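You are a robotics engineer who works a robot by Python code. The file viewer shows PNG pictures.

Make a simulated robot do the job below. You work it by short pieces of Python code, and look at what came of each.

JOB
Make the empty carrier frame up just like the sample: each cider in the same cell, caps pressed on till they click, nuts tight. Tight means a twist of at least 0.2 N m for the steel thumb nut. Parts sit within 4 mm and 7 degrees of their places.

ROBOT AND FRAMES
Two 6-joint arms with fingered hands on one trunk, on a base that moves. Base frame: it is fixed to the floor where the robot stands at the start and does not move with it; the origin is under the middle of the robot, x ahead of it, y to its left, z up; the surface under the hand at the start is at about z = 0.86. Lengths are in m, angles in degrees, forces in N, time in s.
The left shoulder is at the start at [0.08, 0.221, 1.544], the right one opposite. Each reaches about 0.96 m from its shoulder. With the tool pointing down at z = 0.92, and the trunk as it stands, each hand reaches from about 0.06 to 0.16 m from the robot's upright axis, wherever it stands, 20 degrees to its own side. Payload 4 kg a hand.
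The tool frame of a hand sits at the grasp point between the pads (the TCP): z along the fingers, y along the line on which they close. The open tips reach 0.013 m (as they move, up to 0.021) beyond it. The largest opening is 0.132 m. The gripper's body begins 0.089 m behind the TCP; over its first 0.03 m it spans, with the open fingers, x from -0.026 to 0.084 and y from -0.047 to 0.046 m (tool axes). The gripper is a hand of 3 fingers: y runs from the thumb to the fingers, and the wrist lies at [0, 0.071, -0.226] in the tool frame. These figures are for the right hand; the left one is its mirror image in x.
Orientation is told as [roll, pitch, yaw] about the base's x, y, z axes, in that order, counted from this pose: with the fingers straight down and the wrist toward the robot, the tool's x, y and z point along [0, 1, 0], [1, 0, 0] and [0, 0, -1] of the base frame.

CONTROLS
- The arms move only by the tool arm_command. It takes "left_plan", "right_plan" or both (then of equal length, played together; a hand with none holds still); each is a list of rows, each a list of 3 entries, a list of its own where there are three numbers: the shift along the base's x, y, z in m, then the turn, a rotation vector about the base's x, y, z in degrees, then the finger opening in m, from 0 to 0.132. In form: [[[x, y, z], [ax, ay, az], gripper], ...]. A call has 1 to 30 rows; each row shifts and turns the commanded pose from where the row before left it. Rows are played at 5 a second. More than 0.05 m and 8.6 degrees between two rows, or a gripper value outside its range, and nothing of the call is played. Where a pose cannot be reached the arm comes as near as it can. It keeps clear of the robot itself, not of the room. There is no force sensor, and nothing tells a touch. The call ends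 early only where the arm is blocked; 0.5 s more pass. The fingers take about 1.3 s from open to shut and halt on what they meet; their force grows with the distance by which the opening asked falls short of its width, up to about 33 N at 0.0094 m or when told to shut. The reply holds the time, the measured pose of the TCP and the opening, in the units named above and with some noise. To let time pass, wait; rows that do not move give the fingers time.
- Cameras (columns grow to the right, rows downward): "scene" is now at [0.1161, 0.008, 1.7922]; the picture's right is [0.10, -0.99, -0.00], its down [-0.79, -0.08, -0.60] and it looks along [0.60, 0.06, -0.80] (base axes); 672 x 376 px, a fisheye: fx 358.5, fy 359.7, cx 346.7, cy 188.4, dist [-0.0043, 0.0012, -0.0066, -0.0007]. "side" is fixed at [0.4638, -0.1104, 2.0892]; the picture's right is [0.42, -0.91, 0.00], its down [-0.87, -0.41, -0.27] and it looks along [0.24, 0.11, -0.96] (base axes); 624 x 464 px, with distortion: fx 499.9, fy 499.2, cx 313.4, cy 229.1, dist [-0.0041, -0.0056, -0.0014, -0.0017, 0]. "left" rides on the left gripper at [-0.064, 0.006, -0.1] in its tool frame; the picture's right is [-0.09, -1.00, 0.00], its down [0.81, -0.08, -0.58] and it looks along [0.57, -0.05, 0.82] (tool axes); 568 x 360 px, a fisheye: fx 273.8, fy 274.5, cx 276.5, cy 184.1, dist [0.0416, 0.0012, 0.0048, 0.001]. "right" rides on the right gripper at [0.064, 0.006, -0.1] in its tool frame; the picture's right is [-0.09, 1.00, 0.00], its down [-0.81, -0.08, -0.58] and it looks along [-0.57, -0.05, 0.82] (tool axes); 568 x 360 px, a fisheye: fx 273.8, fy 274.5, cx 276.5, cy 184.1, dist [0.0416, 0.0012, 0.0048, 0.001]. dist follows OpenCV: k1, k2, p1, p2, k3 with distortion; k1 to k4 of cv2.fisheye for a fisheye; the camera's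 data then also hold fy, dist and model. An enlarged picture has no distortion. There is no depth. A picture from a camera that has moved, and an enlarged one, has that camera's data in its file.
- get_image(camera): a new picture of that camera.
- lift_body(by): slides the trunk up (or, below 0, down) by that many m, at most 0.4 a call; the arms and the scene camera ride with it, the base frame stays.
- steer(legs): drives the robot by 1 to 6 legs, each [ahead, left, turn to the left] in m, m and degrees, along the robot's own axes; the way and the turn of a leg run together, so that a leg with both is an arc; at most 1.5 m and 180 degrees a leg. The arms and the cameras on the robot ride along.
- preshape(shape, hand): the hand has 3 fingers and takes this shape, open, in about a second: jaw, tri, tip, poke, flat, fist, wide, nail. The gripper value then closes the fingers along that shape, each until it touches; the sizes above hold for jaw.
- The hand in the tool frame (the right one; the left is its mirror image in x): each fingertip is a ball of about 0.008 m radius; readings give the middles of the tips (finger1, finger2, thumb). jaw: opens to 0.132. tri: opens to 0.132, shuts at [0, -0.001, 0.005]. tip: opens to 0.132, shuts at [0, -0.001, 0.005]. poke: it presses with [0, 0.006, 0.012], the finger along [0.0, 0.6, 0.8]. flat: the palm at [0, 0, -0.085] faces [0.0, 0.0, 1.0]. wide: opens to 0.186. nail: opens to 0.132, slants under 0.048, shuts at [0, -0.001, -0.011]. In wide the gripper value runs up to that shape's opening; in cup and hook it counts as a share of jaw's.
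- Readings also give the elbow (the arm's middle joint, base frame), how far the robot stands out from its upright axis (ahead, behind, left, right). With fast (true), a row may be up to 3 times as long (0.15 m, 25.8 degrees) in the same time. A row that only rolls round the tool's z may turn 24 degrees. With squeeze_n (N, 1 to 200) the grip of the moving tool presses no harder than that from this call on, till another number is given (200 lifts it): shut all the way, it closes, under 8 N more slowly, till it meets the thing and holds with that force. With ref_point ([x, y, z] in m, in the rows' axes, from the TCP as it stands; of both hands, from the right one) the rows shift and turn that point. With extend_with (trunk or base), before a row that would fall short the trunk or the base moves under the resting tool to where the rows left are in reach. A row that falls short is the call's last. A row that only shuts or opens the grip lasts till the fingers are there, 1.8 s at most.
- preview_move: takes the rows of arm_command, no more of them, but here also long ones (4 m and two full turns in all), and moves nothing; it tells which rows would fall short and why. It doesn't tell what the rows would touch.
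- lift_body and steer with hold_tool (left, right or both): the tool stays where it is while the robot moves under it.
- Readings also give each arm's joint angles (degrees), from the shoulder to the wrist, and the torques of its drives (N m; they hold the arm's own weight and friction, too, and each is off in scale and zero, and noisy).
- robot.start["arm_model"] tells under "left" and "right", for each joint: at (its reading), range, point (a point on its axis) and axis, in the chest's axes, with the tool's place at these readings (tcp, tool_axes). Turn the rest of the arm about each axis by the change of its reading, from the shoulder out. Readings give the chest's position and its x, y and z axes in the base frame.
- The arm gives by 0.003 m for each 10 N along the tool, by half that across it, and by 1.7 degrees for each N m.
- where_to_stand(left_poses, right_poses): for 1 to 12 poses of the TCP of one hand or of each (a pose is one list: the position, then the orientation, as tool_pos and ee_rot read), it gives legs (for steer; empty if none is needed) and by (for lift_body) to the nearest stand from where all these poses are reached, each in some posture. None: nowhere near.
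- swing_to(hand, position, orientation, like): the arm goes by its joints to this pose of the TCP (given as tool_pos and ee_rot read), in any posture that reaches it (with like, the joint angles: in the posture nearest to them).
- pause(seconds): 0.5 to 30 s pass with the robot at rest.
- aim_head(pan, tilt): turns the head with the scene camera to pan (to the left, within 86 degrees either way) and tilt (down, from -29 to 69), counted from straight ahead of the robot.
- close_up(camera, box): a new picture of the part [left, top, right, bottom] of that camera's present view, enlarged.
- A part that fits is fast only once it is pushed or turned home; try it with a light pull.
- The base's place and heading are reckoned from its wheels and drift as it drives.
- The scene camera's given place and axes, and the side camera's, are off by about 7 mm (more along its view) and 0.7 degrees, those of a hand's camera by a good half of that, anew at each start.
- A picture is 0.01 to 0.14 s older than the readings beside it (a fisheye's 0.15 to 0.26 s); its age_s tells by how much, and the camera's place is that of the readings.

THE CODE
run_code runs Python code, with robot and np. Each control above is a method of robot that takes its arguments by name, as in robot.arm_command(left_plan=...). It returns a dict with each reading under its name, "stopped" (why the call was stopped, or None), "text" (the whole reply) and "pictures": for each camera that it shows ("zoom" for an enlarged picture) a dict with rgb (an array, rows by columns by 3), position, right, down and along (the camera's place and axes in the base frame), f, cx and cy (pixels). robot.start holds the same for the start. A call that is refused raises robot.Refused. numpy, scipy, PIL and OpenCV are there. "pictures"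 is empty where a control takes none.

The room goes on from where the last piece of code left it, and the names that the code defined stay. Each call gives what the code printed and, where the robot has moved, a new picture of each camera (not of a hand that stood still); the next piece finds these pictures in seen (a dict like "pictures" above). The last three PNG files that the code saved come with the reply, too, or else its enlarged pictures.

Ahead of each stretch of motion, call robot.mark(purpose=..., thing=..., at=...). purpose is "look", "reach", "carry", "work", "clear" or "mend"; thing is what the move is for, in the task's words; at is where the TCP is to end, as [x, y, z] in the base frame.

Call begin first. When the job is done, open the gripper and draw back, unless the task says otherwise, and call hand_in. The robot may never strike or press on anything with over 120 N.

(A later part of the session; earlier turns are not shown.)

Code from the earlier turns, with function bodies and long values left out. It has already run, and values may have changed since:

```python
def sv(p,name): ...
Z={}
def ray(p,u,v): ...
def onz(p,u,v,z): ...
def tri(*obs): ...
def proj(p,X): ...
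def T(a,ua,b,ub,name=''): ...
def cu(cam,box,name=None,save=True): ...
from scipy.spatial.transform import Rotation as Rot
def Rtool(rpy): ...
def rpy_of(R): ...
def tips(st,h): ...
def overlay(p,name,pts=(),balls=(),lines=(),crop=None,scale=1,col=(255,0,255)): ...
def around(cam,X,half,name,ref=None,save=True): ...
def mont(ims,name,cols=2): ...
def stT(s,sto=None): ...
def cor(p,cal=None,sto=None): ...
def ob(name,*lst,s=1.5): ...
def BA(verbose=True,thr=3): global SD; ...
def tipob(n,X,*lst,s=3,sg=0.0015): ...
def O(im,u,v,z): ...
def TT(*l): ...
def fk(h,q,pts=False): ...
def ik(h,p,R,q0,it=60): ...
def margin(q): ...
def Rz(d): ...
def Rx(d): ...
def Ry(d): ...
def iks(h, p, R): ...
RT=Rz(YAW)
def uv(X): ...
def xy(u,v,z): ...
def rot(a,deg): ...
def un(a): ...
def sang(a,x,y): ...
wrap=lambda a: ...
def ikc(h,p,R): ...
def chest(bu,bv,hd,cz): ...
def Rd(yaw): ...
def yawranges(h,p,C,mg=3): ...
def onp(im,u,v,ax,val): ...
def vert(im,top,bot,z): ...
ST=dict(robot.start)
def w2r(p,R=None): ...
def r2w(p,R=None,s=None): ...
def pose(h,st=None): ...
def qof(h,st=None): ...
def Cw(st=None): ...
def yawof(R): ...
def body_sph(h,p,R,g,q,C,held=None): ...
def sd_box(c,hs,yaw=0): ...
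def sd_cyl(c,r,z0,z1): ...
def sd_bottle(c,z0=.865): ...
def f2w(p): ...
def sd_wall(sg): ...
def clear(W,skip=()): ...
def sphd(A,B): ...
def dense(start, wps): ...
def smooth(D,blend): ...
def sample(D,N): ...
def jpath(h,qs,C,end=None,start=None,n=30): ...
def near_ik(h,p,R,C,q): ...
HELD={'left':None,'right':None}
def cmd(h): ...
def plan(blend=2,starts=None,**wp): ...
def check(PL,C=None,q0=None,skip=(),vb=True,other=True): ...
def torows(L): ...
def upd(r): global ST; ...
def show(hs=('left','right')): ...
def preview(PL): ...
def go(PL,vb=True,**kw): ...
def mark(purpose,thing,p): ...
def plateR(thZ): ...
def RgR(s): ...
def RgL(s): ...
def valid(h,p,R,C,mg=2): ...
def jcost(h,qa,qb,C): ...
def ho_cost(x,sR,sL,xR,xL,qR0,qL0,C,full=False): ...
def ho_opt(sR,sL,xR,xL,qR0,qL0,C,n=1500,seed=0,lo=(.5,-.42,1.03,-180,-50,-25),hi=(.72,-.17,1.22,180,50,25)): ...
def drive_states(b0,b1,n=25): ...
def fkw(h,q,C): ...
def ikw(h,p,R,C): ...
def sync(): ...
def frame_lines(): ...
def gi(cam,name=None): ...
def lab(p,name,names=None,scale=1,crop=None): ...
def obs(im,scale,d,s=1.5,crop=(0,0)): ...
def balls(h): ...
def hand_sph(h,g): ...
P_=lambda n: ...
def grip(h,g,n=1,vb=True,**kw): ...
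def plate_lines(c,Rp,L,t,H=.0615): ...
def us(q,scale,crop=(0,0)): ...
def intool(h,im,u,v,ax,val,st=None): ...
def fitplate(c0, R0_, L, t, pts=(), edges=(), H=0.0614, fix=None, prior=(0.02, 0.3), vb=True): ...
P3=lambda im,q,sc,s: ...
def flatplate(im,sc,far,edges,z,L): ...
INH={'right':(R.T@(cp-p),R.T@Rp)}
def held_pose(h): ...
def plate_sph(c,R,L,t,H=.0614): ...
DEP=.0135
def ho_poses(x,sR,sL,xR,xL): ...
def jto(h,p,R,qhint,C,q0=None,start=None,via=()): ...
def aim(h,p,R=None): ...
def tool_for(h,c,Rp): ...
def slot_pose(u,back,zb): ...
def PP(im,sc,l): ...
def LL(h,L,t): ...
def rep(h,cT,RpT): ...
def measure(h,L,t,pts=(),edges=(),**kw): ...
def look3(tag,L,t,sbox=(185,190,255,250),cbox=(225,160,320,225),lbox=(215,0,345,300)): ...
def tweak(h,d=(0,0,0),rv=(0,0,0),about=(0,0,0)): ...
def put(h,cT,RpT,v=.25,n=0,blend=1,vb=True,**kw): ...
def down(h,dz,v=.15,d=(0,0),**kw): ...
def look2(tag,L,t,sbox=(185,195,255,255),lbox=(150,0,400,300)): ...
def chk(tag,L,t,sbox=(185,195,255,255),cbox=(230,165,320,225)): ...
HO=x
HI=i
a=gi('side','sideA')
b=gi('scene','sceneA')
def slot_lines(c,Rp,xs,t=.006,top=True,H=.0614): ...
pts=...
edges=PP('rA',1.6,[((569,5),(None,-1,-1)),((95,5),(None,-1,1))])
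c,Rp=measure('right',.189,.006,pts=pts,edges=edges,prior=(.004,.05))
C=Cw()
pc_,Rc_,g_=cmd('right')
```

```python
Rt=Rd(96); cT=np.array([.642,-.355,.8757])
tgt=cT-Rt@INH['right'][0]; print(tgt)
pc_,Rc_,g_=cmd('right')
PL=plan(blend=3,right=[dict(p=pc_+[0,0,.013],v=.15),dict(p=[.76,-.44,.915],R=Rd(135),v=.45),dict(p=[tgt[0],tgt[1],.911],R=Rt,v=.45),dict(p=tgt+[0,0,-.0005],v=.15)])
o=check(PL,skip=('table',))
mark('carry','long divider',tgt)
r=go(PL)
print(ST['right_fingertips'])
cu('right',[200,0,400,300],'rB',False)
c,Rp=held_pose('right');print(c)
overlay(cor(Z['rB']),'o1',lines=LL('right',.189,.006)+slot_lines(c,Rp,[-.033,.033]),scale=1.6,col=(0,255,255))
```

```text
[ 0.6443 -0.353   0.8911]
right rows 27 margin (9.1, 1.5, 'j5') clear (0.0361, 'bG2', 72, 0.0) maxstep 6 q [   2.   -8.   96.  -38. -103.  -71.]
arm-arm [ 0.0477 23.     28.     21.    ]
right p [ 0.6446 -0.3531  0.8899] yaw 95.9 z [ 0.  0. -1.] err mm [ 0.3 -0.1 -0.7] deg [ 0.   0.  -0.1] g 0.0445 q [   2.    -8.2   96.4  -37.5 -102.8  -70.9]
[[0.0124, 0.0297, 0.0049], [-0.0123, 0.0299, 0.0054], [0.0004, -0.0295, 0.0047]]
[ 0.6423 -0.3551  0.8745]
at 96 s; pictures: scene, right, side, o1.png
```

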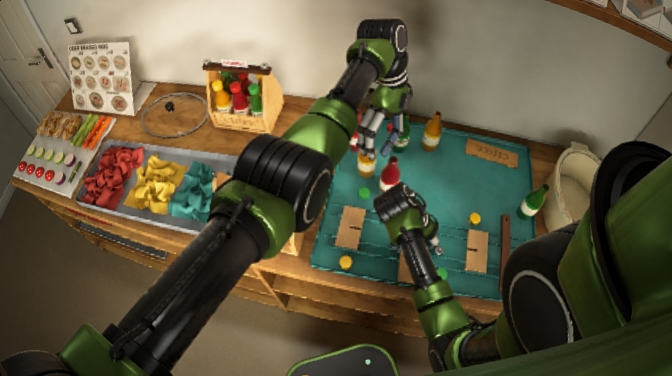

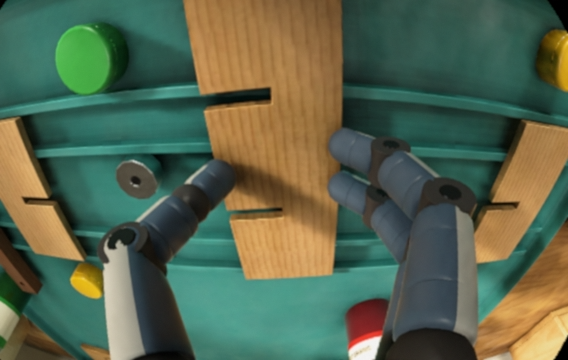

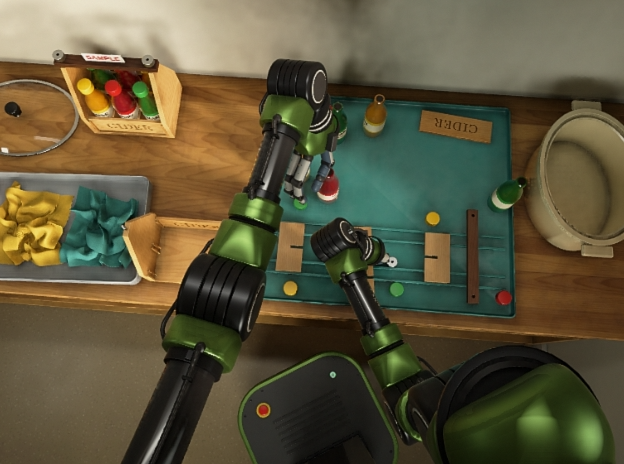

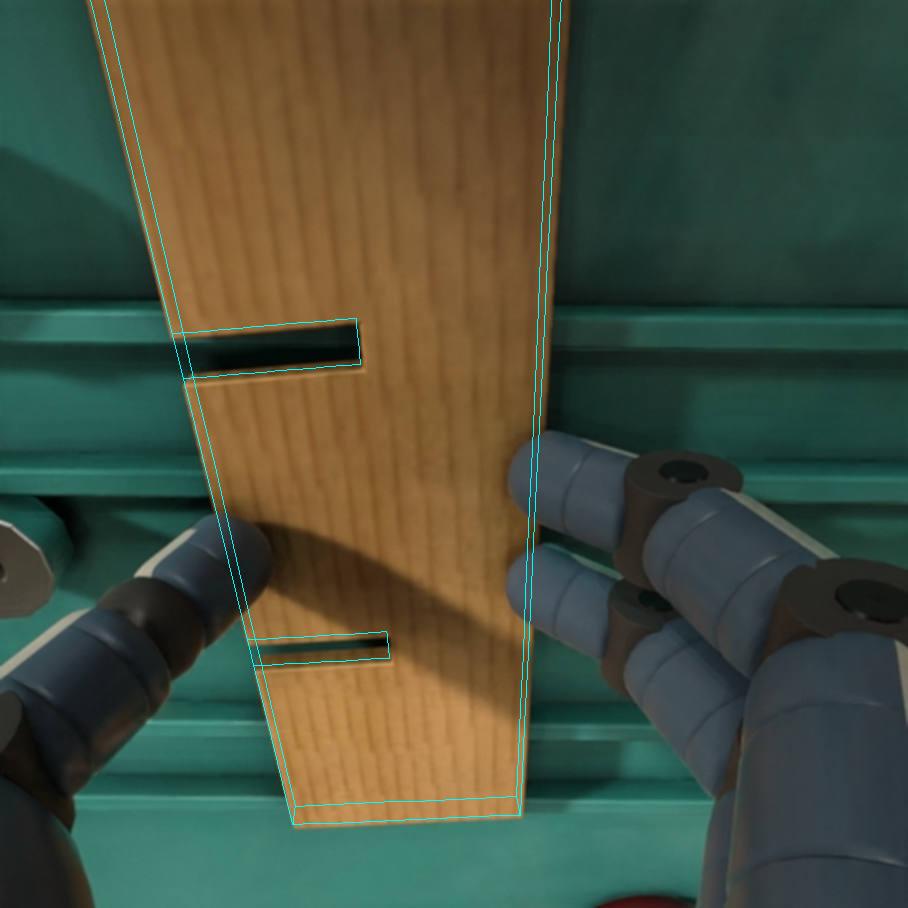

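```python
c0,Rp0=held_pose('right')
mark('clear','long divider',pose('right')[0])
r=grip('right',.08,squeeze_n=200)
HELD['right']=None
cu('right',[200,0,400,300],'rC',False)
c0[2]=.8757
Rp0=plateR(np.degrees(np.arctan2(Rp0[1,2],Rp0[0,2])))
overlay(cor(Z['rC']),'o1',lines=plate_lines(c0,Rp0,.189,.006)+slot_lines(c0,Rp0,[-.033,.033]),scale=1.6,col=(0,255,255))
```

```text
right p [ 0.6448 -0.3529  0.89  ] yaw 96.0 z [ 0.  0. -1.] err mm [ 0.5  0.1 -0.6] deg [0. 0. 0.] g 0.0791 q [   1.9   -8.2   96.3  -37.5 -102.8  -70.9]
  tips [[0.0119, 0.0478, 0.0054], [-0.0116, 0.0479, 0.0049], [-0.0009, -0.049, 0.0041]]
at 97 s; pictures: scene, right, side, o1.png
```

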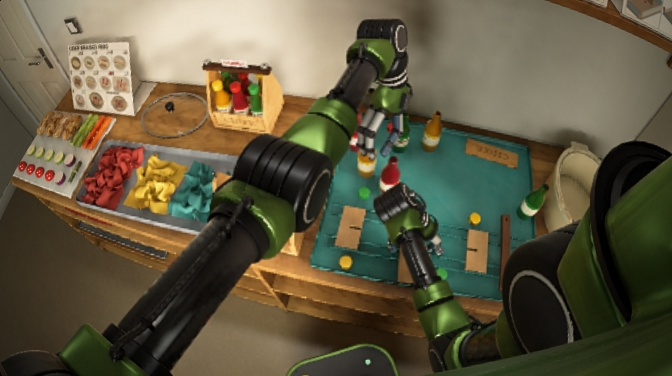

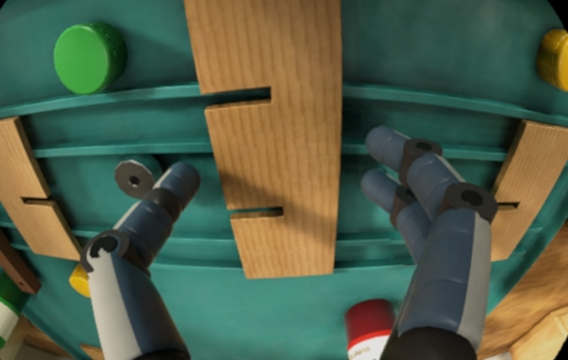

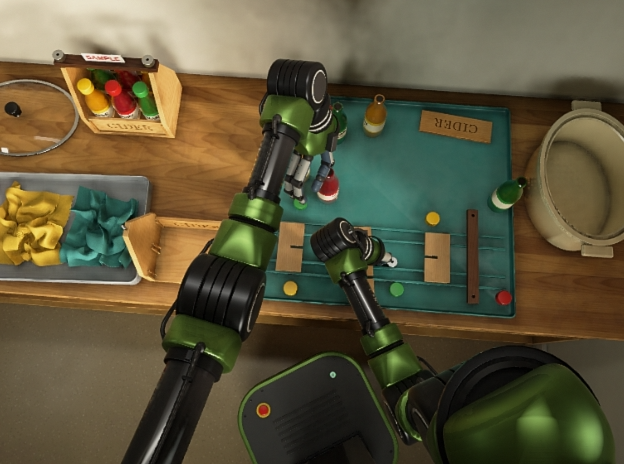

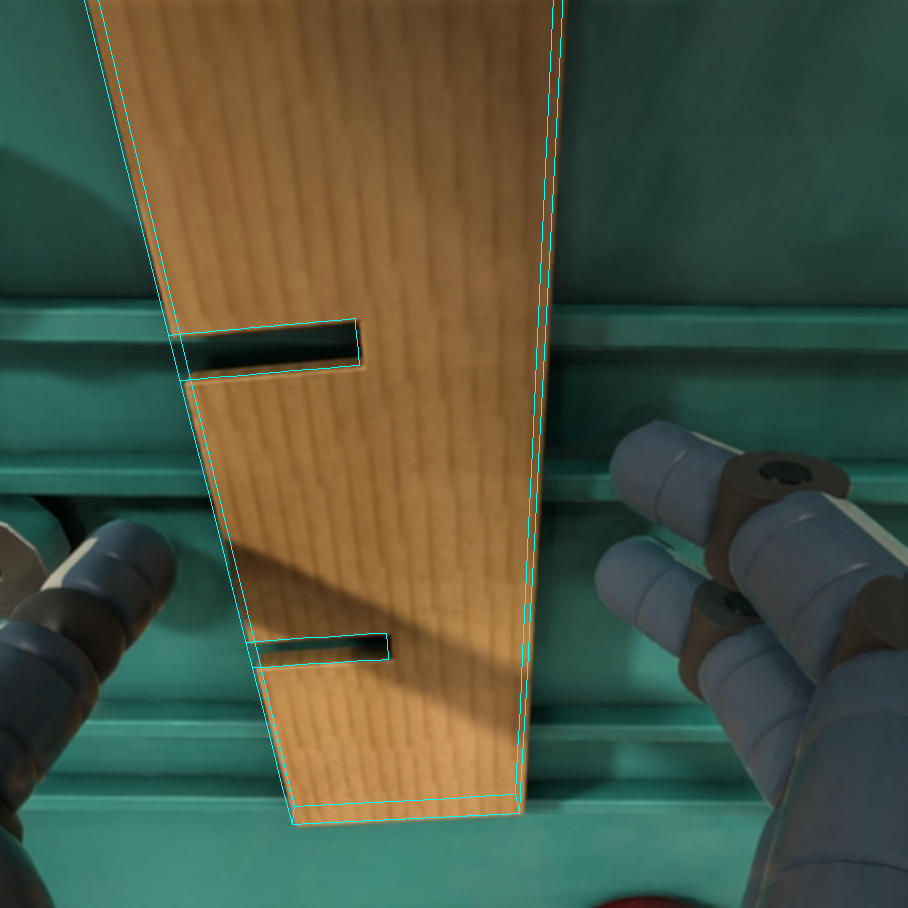

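```python
pg=c0+Rp0@[-.046,0,-.0009];pg[2]=.8802;Rg=Rp0@RgR(-1);print(pg,yawof(Rg))
PL=plan(blend=1.5,right=[dict(p=[pg[0],pg[1],.8895],R=Rg,v=.5),dict(p=pg,v=.2)])
o=check(PL,skip=('table',))
mark('reach','long divider',pg)
r=go(PL)
r=grip('right',0,squeeze_n=15)
cu('right',[200,0,400,300],'rD',False)
p,R=pose('right');INH['right']=(R.T@(c0-p),R.T@Rp0);print(INH['right'][0])
overlay(cor(Z['rD']),'o1',lines=plate_lines(c0,Rp0,.189,.006)+slot_lines(c0,Rp0,[-.033,.033]),scale=1.6,col=(0,255,255))
```

```text
[ 0.688  -0.3496  0.8802] 95.70446233326015
right rows 5 margin (12.0, 0.5, 'j4') clear (0.0891, 'bR1', 32, 5.0) maxstep 3 q [   5.   -2.   88.  -38. -100.  -72.]
arm-arm [ 0.0292 23.     28.      3.    ]
right p [ 0.6886 -0.3495  0.8809] yaw 95.9 z [ 0.  0. -1.] err mm [0.6 0.2 0.7] deg [0.  0.  0.2] g 0.0799 q [  4.8  -1.9  88.2 -37.8 -99.7 -72. ]
right p [ 0.6885 -0.3493  0.8808] yaw 95.9 z [ 0.  0. -1.] err mm [0.5 0.3 0.6] deg [0.  0.  0.2] g 0.0569 q [  4.7  -1.9  88.2 -37.8 -99.6 -72. ]
  tips [[0.0126, 0.0365, 0.0055], [-0.0118, 0.0373, 0.0042], [0.0, -0.0368, 0.0032]]
[ 0.0465 -0.001   0.0051]
at 100 s; pictures: scene, right, side, o1.png
```

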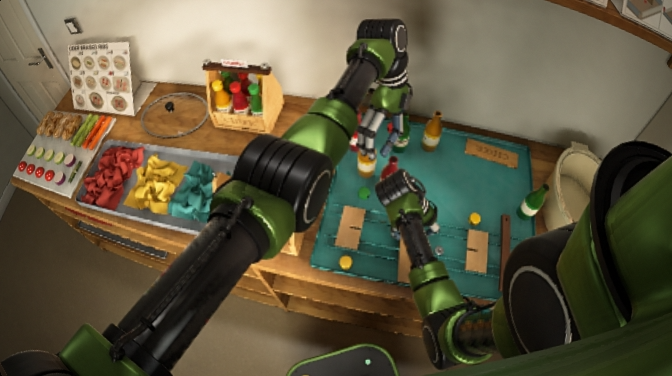

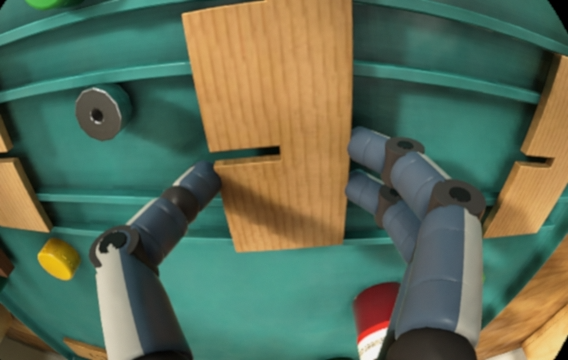

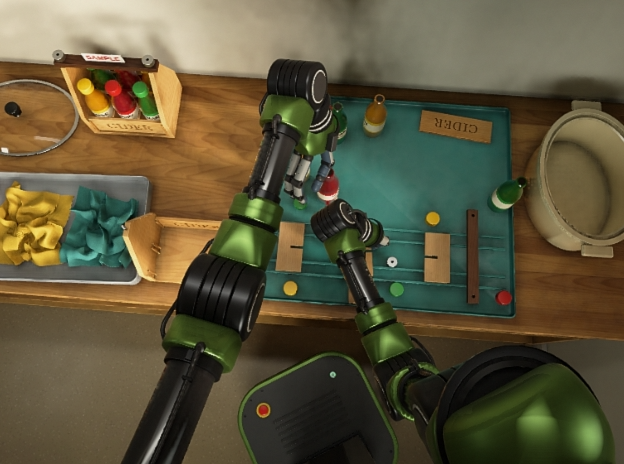

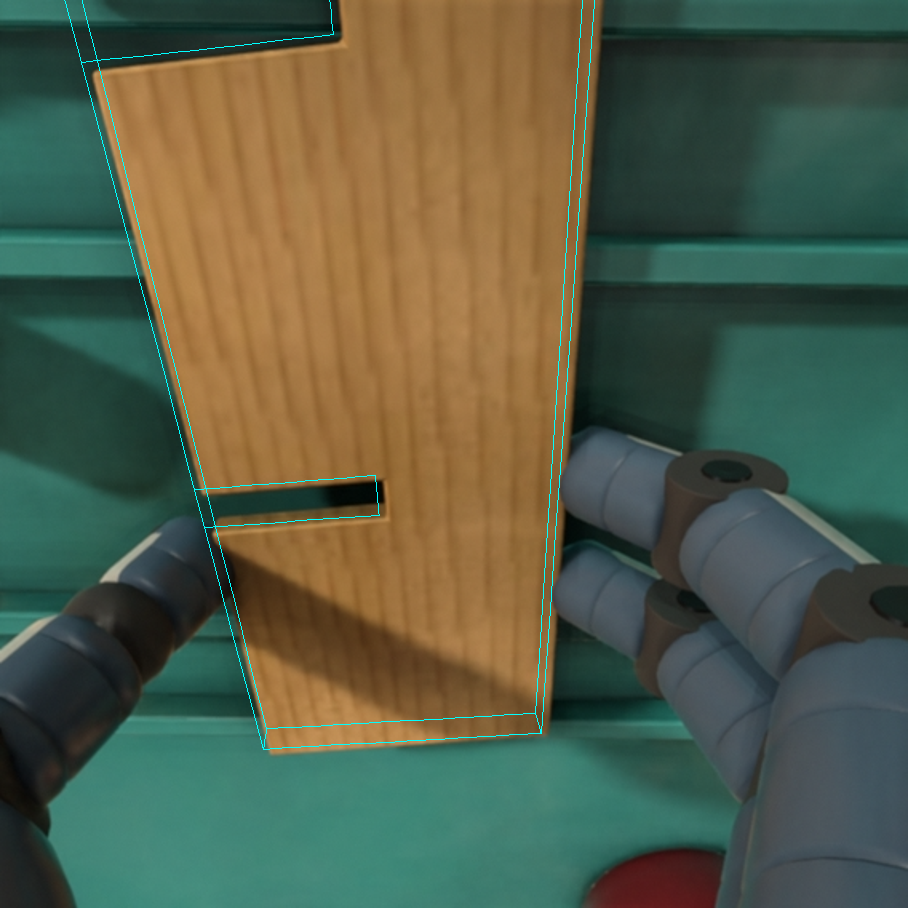

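```python
pts=PP('rD',1.6,[((271,754),(-1,-1,1)),((549,736),(-1,-1,-1)),((92,72),(.0292,-1,1)),((346,44),(.0292,-1,0.0)),((203,495),(-.0292,-1,1)),((384,480),(-.0292,-1,0.0)),((388,520),(-.0368,-1,0.0))])
edges=PP('rD',1.6,[((603,5),(None,-1,-1))])
c,Rp=measure('right',.189,.006,pts=pts,edges=edges,prior=(.002,.03))
C=Cw()
print(HO,HI)
(pR,RR),(pL,RL),RpH=ho_poses(HO,-1,-1,-.044,.008)
print(pR,pL,pL-RL[:,2]*.05,pose('left')[0])
cH=HO[:3]
pT,RTl=tool_for('right',cH,RpH)
qh=[-37,9,87,-97,-98,-115]
print(near_ik('right',pT,RTl,C,np.array(qh,float)))
pc_,Rc_,_=cmd('right')
up=pc_+[-.005,0,.03]
q_up=near_ik('right',up,Rc_,C,qof('right'))
path=jto('right',pT,RTl,qh,C,q0=q_up,start=(up,Rc_))
PL=plan(blend=2,right=[dict(p=up,v=.4),dict(path=path,v=.8)])
o=check(PL,skip=('table',))
for (p,R,g),q in zip(PL['right'],o['right']['qs'][::2]):
    cc=p+R@INH['right'][0];W=HELD['right'][:,:3]@R.T+p
    print(p.round(3),W[:,2].min().round(3),q.round(0))
```

```text
res mm [ 0.  -0.   0.1 -0.1 -0.  -0.1  0.1  0.1 -0.  -0.3  0.1  0.   0.1 -0.1  0.1  0.  -0.1  0.  -0.   0.1 -0.   0.1] sd [0.17 0.12 0.42 0.48 0.12 0.3 ]
in hand [0.0457 0.0002 0.0049] turned by [ 0.43 -0.23  0.15]
[  0.6728  -0.2101   1.123  -44.0667 -32.1231 -20.6467] {'c': np.float64(22.1), 'cR': np.float64(9.7), 'cL': np.float64(6.2), 'd': 0.051, 'e': 0.05, 'qR': array([ -37.1758,    8.6577,   87.2792,  -96.7543,  -98.077 , -114.5169]), 'qL': array([-42.694 ,  51.8726,  46.608 ,  18.7769, -98.4242, 162.9835])}
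[ 0.6931 -0.1725  1.112 ] [ 0.6791 -0.2182  1.139 ] [ 0.7092 -0.2228  1.1786] [ 0.7156 -0.222   1.1845]
[ -37.3242    8.8716   87.6516  -96.5997  -98.4462 -115.0825]
right rows 17 margin (11.1, 3.5, 'j4') clear (0.0268, 'bR1', 35, 9.5) maxstep 5 q [ -37.    9.   88.  -97.  -98. -115.]
arm-arm [ 0.0068  7.     28.      5.5   ]
[ 0.688 -0.35   0.88 ] 0.875 [   5.   -2.   88.  -38. -100.  -72.]
[ 0.687 -0.35   0.885] 0.879 [   5.   -2.   89.  -38. -101.  -73.]
[ 0.685 -0.35   0.897] 0.891 [   5.   -2.   92.  -38. -102.  -74.]
[ 0.686 -0.347  0.91 ] 0.904 [   3.   -2.   94.  -40. -104.  -76.]
[ 0.69  -0.342  0.919] 0.912 [   1.   -2.   94.  -43. -104.  -79.]
[ 0.695 -0.334  0.928] 0.919 [  -2.   -1.   94.  -48. -104.  -81.]
[ 0.701 -0.326  0.938] 0.927 [  -5.   -0.   93.  -52. -103.  -84.]
[ 0.706 -0.316  0.949] 0.936 [  -8.    1.   93.  -56. -103.  -87.]
[ 0.71  -0.305  0.962] 0.946 [ -11.    1.   92.  -60. -102.  -90.]
[ 0.714 -0.293  0.976] 0.957 [ -14.    2.   92.  -64. -102.  -93.]
[ 0.716 -0.279  0.991] 0.969 [ -17.    3.   91.  -69. -101.  -96.]
[ 0.718 -0.264  1.008] 0.983 [ -20.    4.   91.  -73. -101.  -99.]
[ 0.717 -0.248  1.026] 0.998 [ -24.    5.   90.  -78. -100. -102.]
[ 0.715 -0.23   1.045] 1.015 [ -27.    6.   89.  -82. -100. -105.]
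[ 0.71  -0.211  1.066] 1.033 [ -30.    7.   89.  -87. -100. -108.]
[ 0.703 -0.191  1.089] 1.053 [ -34.    8.   88.  -92.  -99. -112.]
[ 0.696 -0.176  1.106] 1.068 [ -36.    9.   88.  -95.  -99. -114.]
[ 0.694 -0.171  1.112] 1.074 [ -37.    9.   88.  -97.  -98. -115.]
at 100 s; pictures: none, as the robot has not moved
```

```python
best=None
rg=np.random.default_rng(1)
up=pc_+[-.008,-.002,.022]
q_up=near_ik('right',up,Rc_,C,qof('right'))
q1=near_ik('right',pT,RTl,C,np.array(qh,float))
pl_,Rl_,gl_=cmd('left');WL=body_sph('left',pl_,Rl_,gl_,qof('left'),C)
def pathcost(qv):
    dm=9;em=9;zm=9
    for a,b in((q_up,qv),(qv,q1)):
        for t in np.linspace(0,1,8):
            q=a+(b-a)*t;p,R,_=fkw('right',q,C);W=body_sph('right',p,R,.057,q,C,HELD['right'])
            if not(b is q1 and t>.7): dm=min(dm,sphd(WL,W)[0])
            em=min(em,clear(W,('table',))[0])
            if not(a is q_up and t<.2): zm=min(zm,(W[:,2]-W[:,3]).min())
    L=np.linalg.norm(qv-q_up)+np.linalg.norm(q1-qv)
    return L+max(0,.03-dm)*3000+max(0,.03-em)*3000+max(0,.895-zm)*3000,dm,em,zm
qv=(q_up+q1)/2;cb=pathcost(qv)
for k in range(250):
    y=qv+rg.normal(size=6)*5*(1-k/280);cy=pathcost(y)
    if cy[0]<cb[0]: qv,cb=y,cy
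print(qv,cb)
path=jto('right',pT,RTl,qh,C,q0=q_up,start=(up,Rc_),via=[qv])
PL=plan(blend=2,right=[dict(p=up,v=.4),dict(path=path,v=.8)])
o=check(PL,skip=('table',))
for (p,R,g),q in zip(PL['right'],o['right']['qs'][::2]):
    W=HELD['right'][:,:3]@R.T+p
    print(p.round(3),W[:,2].min().round(3),q.round(0), round(sphd(WL,body_sph('right',p,R,.057,q,C,HELD['right']))[0],3))
```

```text
[-16.1127  -4.0907  93.6033 -69.4147 -98.4738 -97.8176] (np.float64(103.42333641592438), 0.024017220900539524, 0.04670866746852565, np.float64(0.8952936819023337))
right rows 18 margin (12.2, 3.0, 'j4') clear (0.0478, 'wallR', 28, 13.5) maxstep 4 q [ -37.    9.   88.  -97.  -98. -115.]
arm-arm [ 0.0237 23.     28.      3.    ]
[ 0.688 -0.35   0.88 ] 0.875 [   5.   -2.   88.  -38. -100.  -72.] 0.032
[ 0.687 -0.35   0.884] 0.879 [   5.   -2.   89.  -38. -101.  -73.] 0.03
[ 0.683 -0.351  0.894] 0.888 [   5.   -3.   92.  -39. -102.  -74.] 0.026
[ 0.68  -0.351  0.903] 0.897 [   3.   -3.   93.  -41. -103.  -76.] 0.024
[ 0.679 -0.35   0.909] 0.901 [   1.   -3.   94.  -44. -102.  -79.] 0.025
[ 0.68  -0.348  0.915] 0.904 [  -2.   -4.   94.  -48. -102.  -82.] 0.031
[ 0.68  -0.346  0.921] 0.908 [  -4.   -4.   94.  -52. -101.  -84.] 0.033
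[ 0.681 -0.344  0.929] 0.913 [  -7.   -4.   94.  -56. -101.  -87.] 0.038
[ 0.682 -0.341  0.937] 0.919 [  -9.   -4.   94.  -59. -100.  -90.] 0.045
[ 0.683 -0.337  0.947] 0.925 [-12.  -4.  94. -63. -99. -93.] 0.055
[ 0.684 -0.331  0.958] 0.933 [-15.  -4.  94. -67. -99. -96.] 0.066
[ 0.689 -0.318  0.974] 0.946 [-18.  -3.  93. -71. -99. -99.] 0.068
[ 0.697 -0.296  0.994] 0.965 [ -21.   -1.   92.  -76.  -99. -102.] 0.055
[ 0.703 -0.271  1.018] 0.986 [ -25.    1.   91.  -80.  -99. -105.] 0.047
[ 0.705 -0.245  1.041] 1.007 [ -28.    3.   90.  -85.  -99. -107.] 0.036
[ 0.704 -0.219  1.065] 1.03 [ -31.    5.   89.  -89.  -99. -110.] 0.026
[ 0.7   -0.194  1.089] 1.052 [ -34.    7.   89.  -93.  -99. -113.] 0.023
[ 0.696 -0.177  1.106] 1.068 [ -37.    8.   88.  -96.  -98. -114.] 0.022
[ 0.694 -0.171  1.112] 1.074 [ -37.    9.   88.  -97.  -98. -115.] 0.025
at 100 s; pictures: none, as the robot has not moved
```

```python
mark('carry','long divider',pT)
r=go(PL)
print(ST['right_fingertips'])
import time
cu('left',[130,0,430,300],'lE',False)
c,Rp=held_pose('right')
overlay(cor(Z['lE']),'o1',lines=LL('right',.189,.006)+slot_lines(c,Rp,[-.033,.033]),scale=1.7,col=(0,255,255))
cu('right',[200,0,400,300],'rE',False)
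overlay(cor(Z['rE']),'o2',lines=LL('right',.189,.006)+slot_lines(c,Rp,[-.033,.033]),scale=1.6,col=(0,255,255))
```

```text
right p [ 0.6943 -0.1695  1.1112] yaw 170.6 z [ 0.605 -0.587 -0.539] err mm [ 0.6  1.2 -0.9] deg [ 0.3 -0.1  0.1] g 0.0565 q [ -37.5    8.8   87.5  -96.6  -98.7 -114.5]
[[0.0119, 0.0376, 0.0064], [-0.0118, 0.0373, 0.0042], [0.0, -0.0368, 0.0042]]
at 104 s; pictures: scene, right, side, o1.png, o2.png
```

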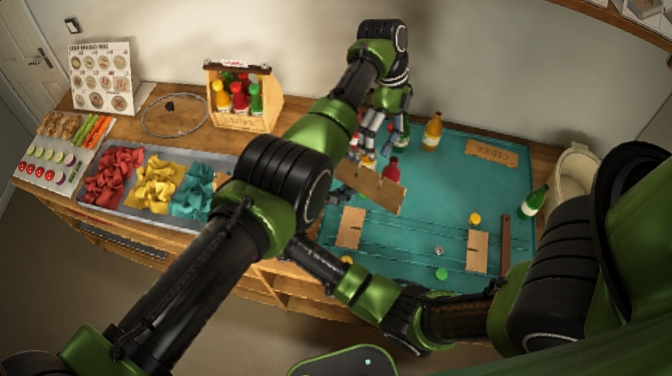

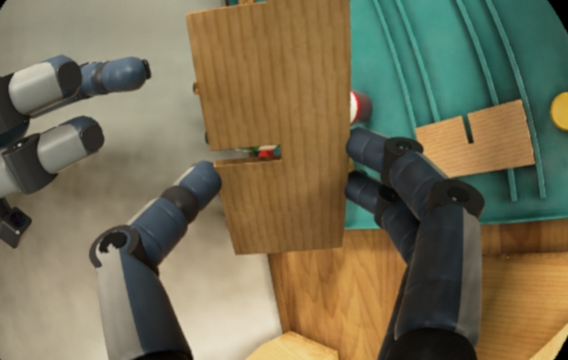

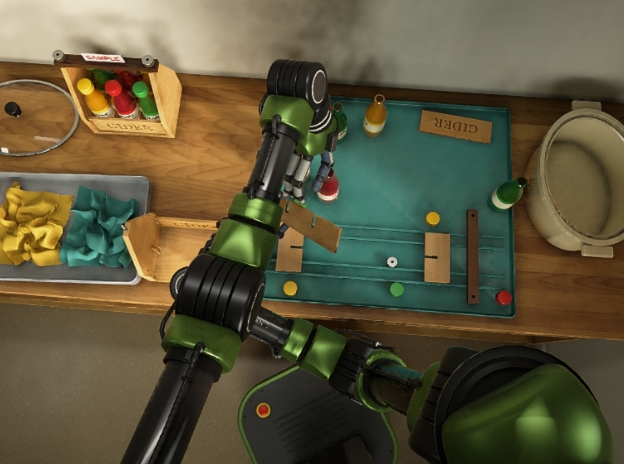

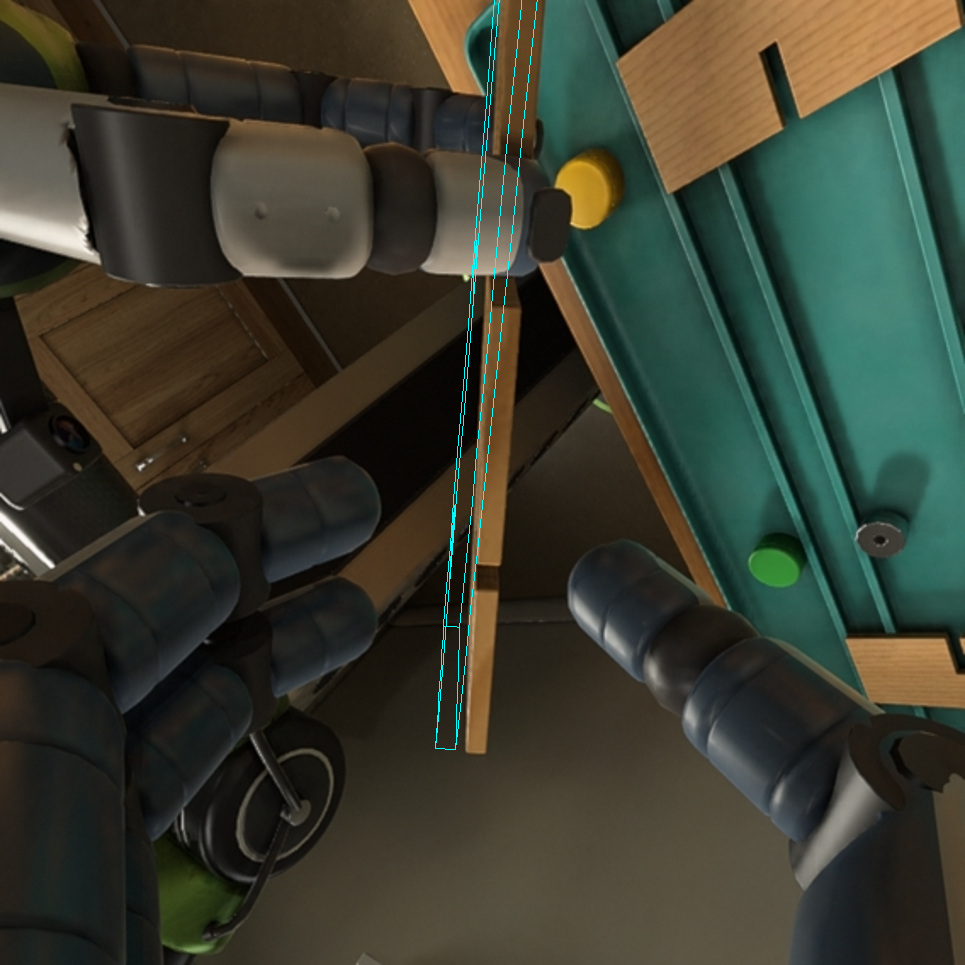

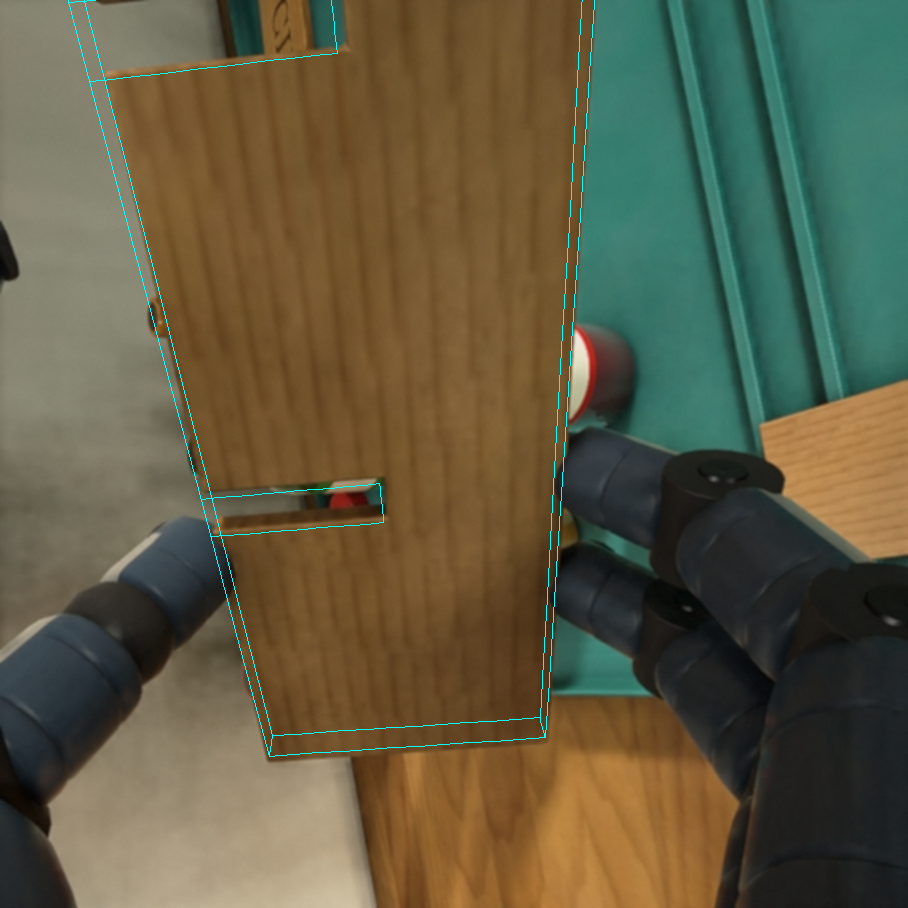

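```python
pts=PP('lE',1.7,[((466,753),(1,-1,1)),((487,754),(1,1,1)),((477,565),(.0292,-1,1)),((498,566),(.0292,1,1)),((476,588),(.0368,-1,1)),((497,589),(.0368,1,1)),((486,307),(-.0292,-1,1)),((520,308),(-.0292,1,1))])
pts+=PP('rE',1.6,[((270,760),(-1,-1,1)),((548,741),(-1,-1,-1)),((104,77),(.0292,-1,1)),((348,49),(.0292,-1,0.0)),((384,478),(-.0292,-1,0.0))])
edges=PP('rE',1.6,[((595,5),(None,-1,-1))])+PP('lE',1.7,[((545,5),(None,1,1))])
c,Rp=measure('right',.189,.006,pts=pts,edges=edges,prior=(.004,.1))
pL=c+Rp@[.006,0,.0307-DEP];RL=Rp@RgL(-1)
pl_,Rl_=pose('left')
print('left to go (tool)',Rl_.T@(pL-pl_),np.degrees(Rot.from_matrix(Rl_.T@RL).as_rotvec()))
print(near_ik('left',pL,RL,C,qof('left')))
a=aim('left',pL,RL)
mid=aim('left',pL-RL[:,2]*.028,RL)
PL=plan(blend=1.5,left=[dict(**mid,v=.45),dict(**a,v=.3)])
o=check(PL)
```

```text
res mm [ 0.5 -0.5 -0.3  0.6 -0.4 -0.7  0.2  0.2 -0.4  0.2 -0.5  0.1 -0.3  0.6 -0.  -0.2 -0.   0.3 -0.3 -0.1  0.3 -0.1  0.5  0.  -0.4  0.5 -0.7  0.1  0.4
  0.2  0.3  0.2  0.2 -0.4 -0.7  0.4 -0.3 -0.2 -0.4 -0.9  0.7] sd [0.18 0.13 0.15 0.42 0.1  0.1 ]
in hand [0.0459 0.0007 0.0086] turned by [-1.41 -0.18  2.91]
left to go (tool) [-0.0012 -0.0053  0.0594] [-1.0573  0.0435 -3.1385]
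[-43.239   53.4633  43.1468  16.2758 -97.2108 165.0314]
left rows 6 margin (6.7, 6.0, 'j5') clear (0.0974, 'shelf', 28, 0.0) maxstep 3 q [-43.  53.  44.  16. -97. 165.]
arm-arm [ 0.0141  7.     51.      4.    ]
at 104 s; pictures: none, as the robot has not moved
```

```python
mark('reach','long divider',pL)
r=go(PL)
p,R=pose('left');print('off',R.T@(pL-p))
r=grip('left',0,squeeze_n=15)
c,Rp=held_pose('right')
p,R=pose('left');INH['left']=(R.T@(c-p),R.T@Rp);print(INH['left'][0])
cu('left',[130,0,430,300],'lF',False)
overlay(cor(Z['lF']),'o1',lines=LL('right',.189,.006)+slot_lines(c,Rp,[-.033,.033]),scale=1.7,col=(0,255,255))
cu('right',[130,0,430,300],'rF',False)
overlay(cor(Z['rF']),'o2',lines=LL('right',.189,.006)+slot_lines(c,Rp,[-.033,.033]),scale=1.6,col=(0,255,255))
```

```text
left p [ 0.683  -0.2183  1.135 ] yaw 138.7 z [-0.62   0.101 -0.778] err mm [-0.   1.8 -1.4] deg [-0.2  0.4 -0. ] g 0.0328 q [-43.3  53.2  43.8  16.4 -97.4 165.2]
off [-0.0002 -0.0003  0.0002]
left p [ 0.6831 -0.2183  1.1352] yaw 138.8 z [-0.62   0.101 -0.778] err mm [ 0.1  1.7 -1.2] deg [-0.1  0.4  0. ] g 0.0006 q [-43.3  53.2  43.8  16.4 -97.4 165.2]
  tips [[-0.0128, 0.0076, 0.0061], [0.0121, 0.0083, 0.0055], [0.0001, -0.0089, 0.0041]]
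[-0.0065  0.0006  0.0181]
at 107 s; pictures: scene, left, side, o1.png, o2.png
```

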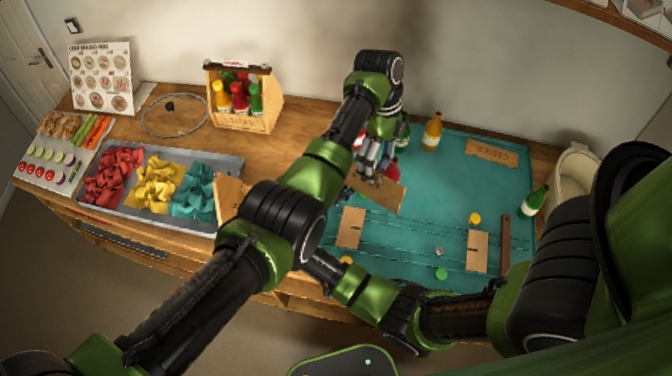

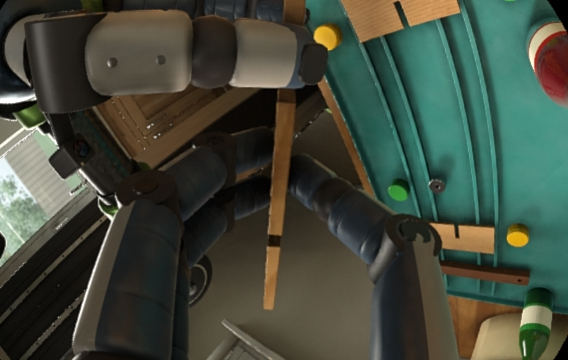

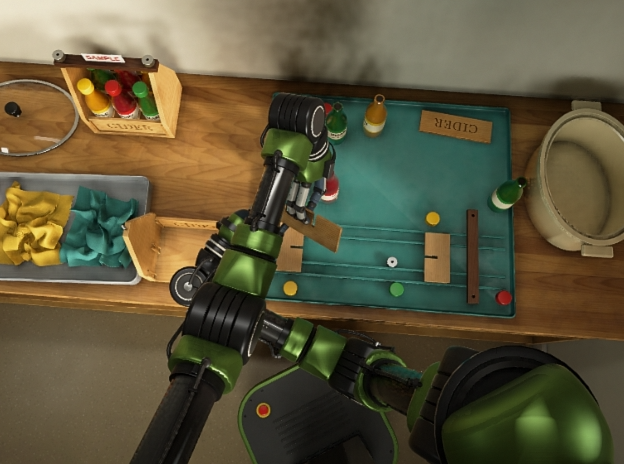

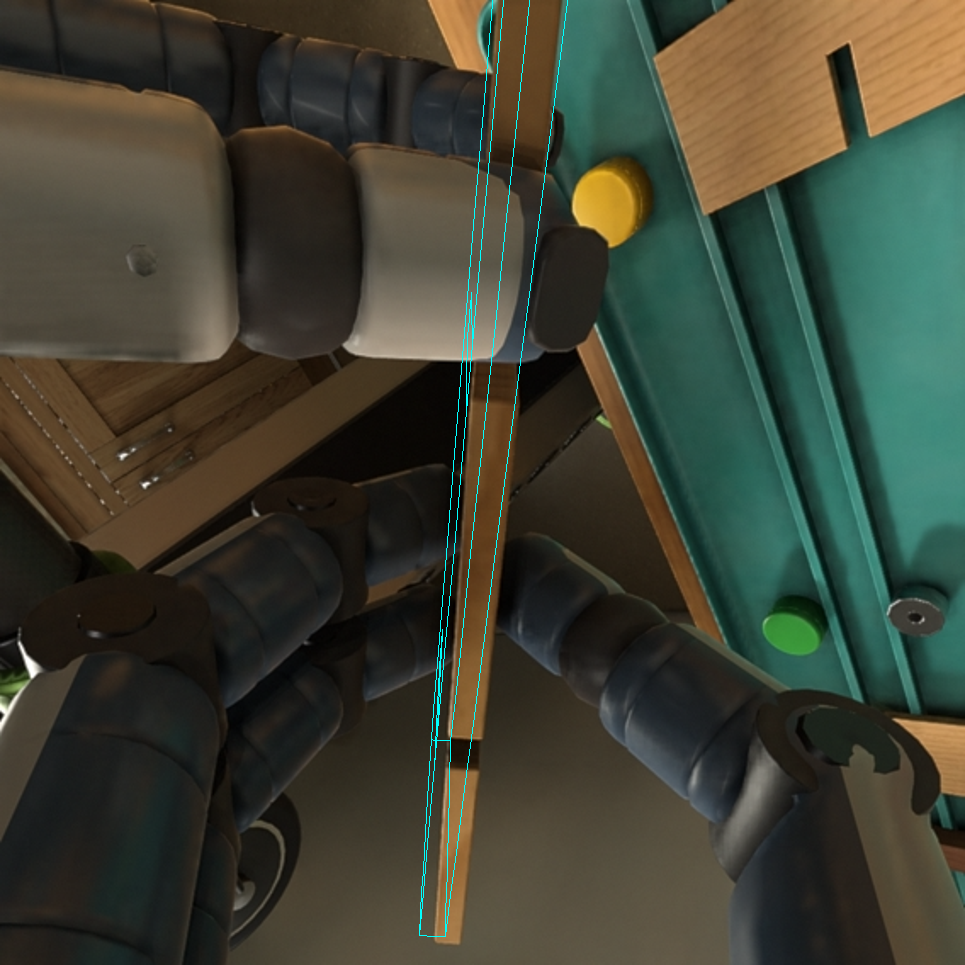

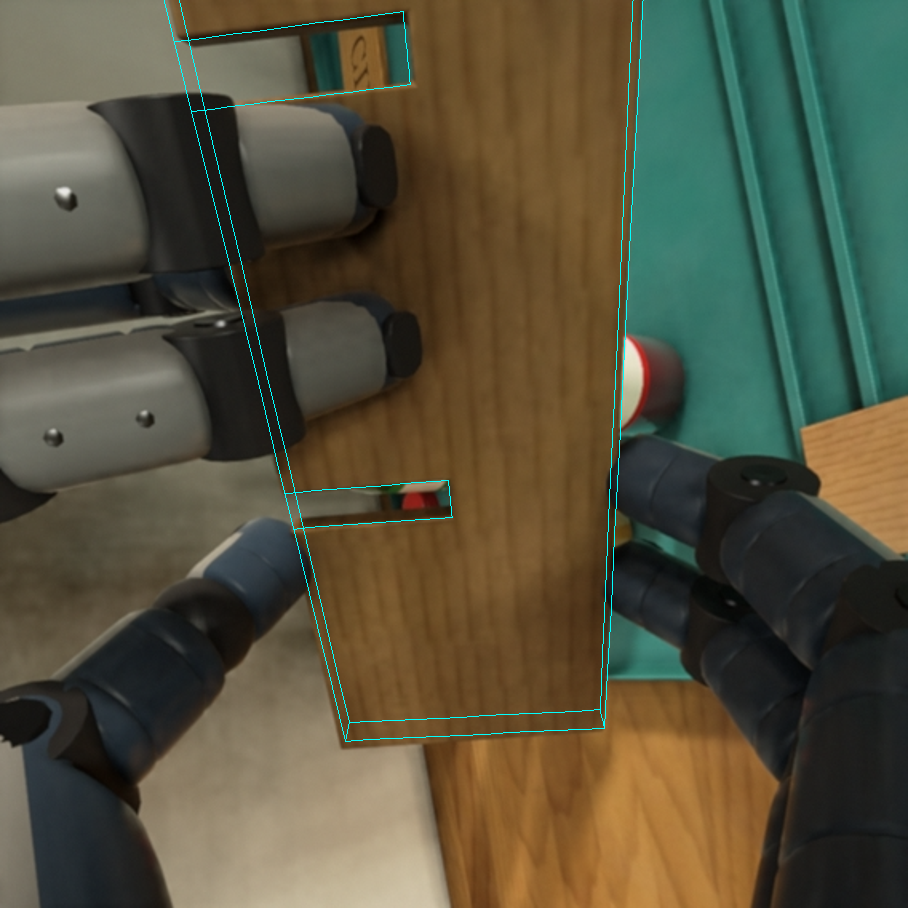

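```python
pc_,Rc_,_=cmd('right')
back=pc_-Rc_[:,2]*.036
mark('clear','long divider',back)
r=grip('right',.08,squeeze_n=200,vb=False)
HELD['right']=None;HELD['left']=plate_sph(*INH['left'],.189,.006)
PL=plan(blend=1,right=[dict(p=back,v=.45)])
o=check(PL)
r=go(PL)
print(ST['left_fingertips'],ST['left_grip_width'])
cu('left',[215,0,345,330],'lG',False)
c,Rp=held_pose('left')
overlay(cor(Z['lG']),'o1',lines=LL('left',.189,.006)+slot_lines(c,Rp,[-.033,.033]),scale=1.7,col=(0,255,255))
cu('right',[130,0,430,300],'rG',False)
overlay(cor(Z['rG']),'o2',lines=LL('left',.189,.006)+slot_lines(c,Rp,[-.033,.033]),scale=1.6,col=(0,255,255))
around('scene',w2r(c),48,'cG',save=False)
overlay(cor(Z['cG']),'o3',lines=LL('left',.189,.006)+slot_lines(c,Rp,[-.033,.033]),scale=1.4,col=(0,255,255))
```

```text
right rows 3 margin (13.4, 3.0, 'j4') clear (0.0444, 'wallR', 10, 3.0) maxstep 2 q [ -41.   11.   88.  -98. -102. -118.]
arm-arm [ 0.0097 42.      7.      0.    ]
right p [ 0.6715 -0.1479  1.132 ] yaw 170.6 z [ 0.605 -0.587 -0.539] err mm [-0.5  1.5  0.6] deg [ 0.3 -0.1  0.1] g 0.0801 q [ -41.1   10.8   88.2  -97.7 -101.9 -117.6]
[[-0.0128, 0.0076, 0.0061], [0.0121, 0.0083, 0.0055], [0.0001, -0.0089, 0.0041]] 0.0005
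at 109 s; pictures: scene, right, side, o1.png, o2.png, o3.png
```

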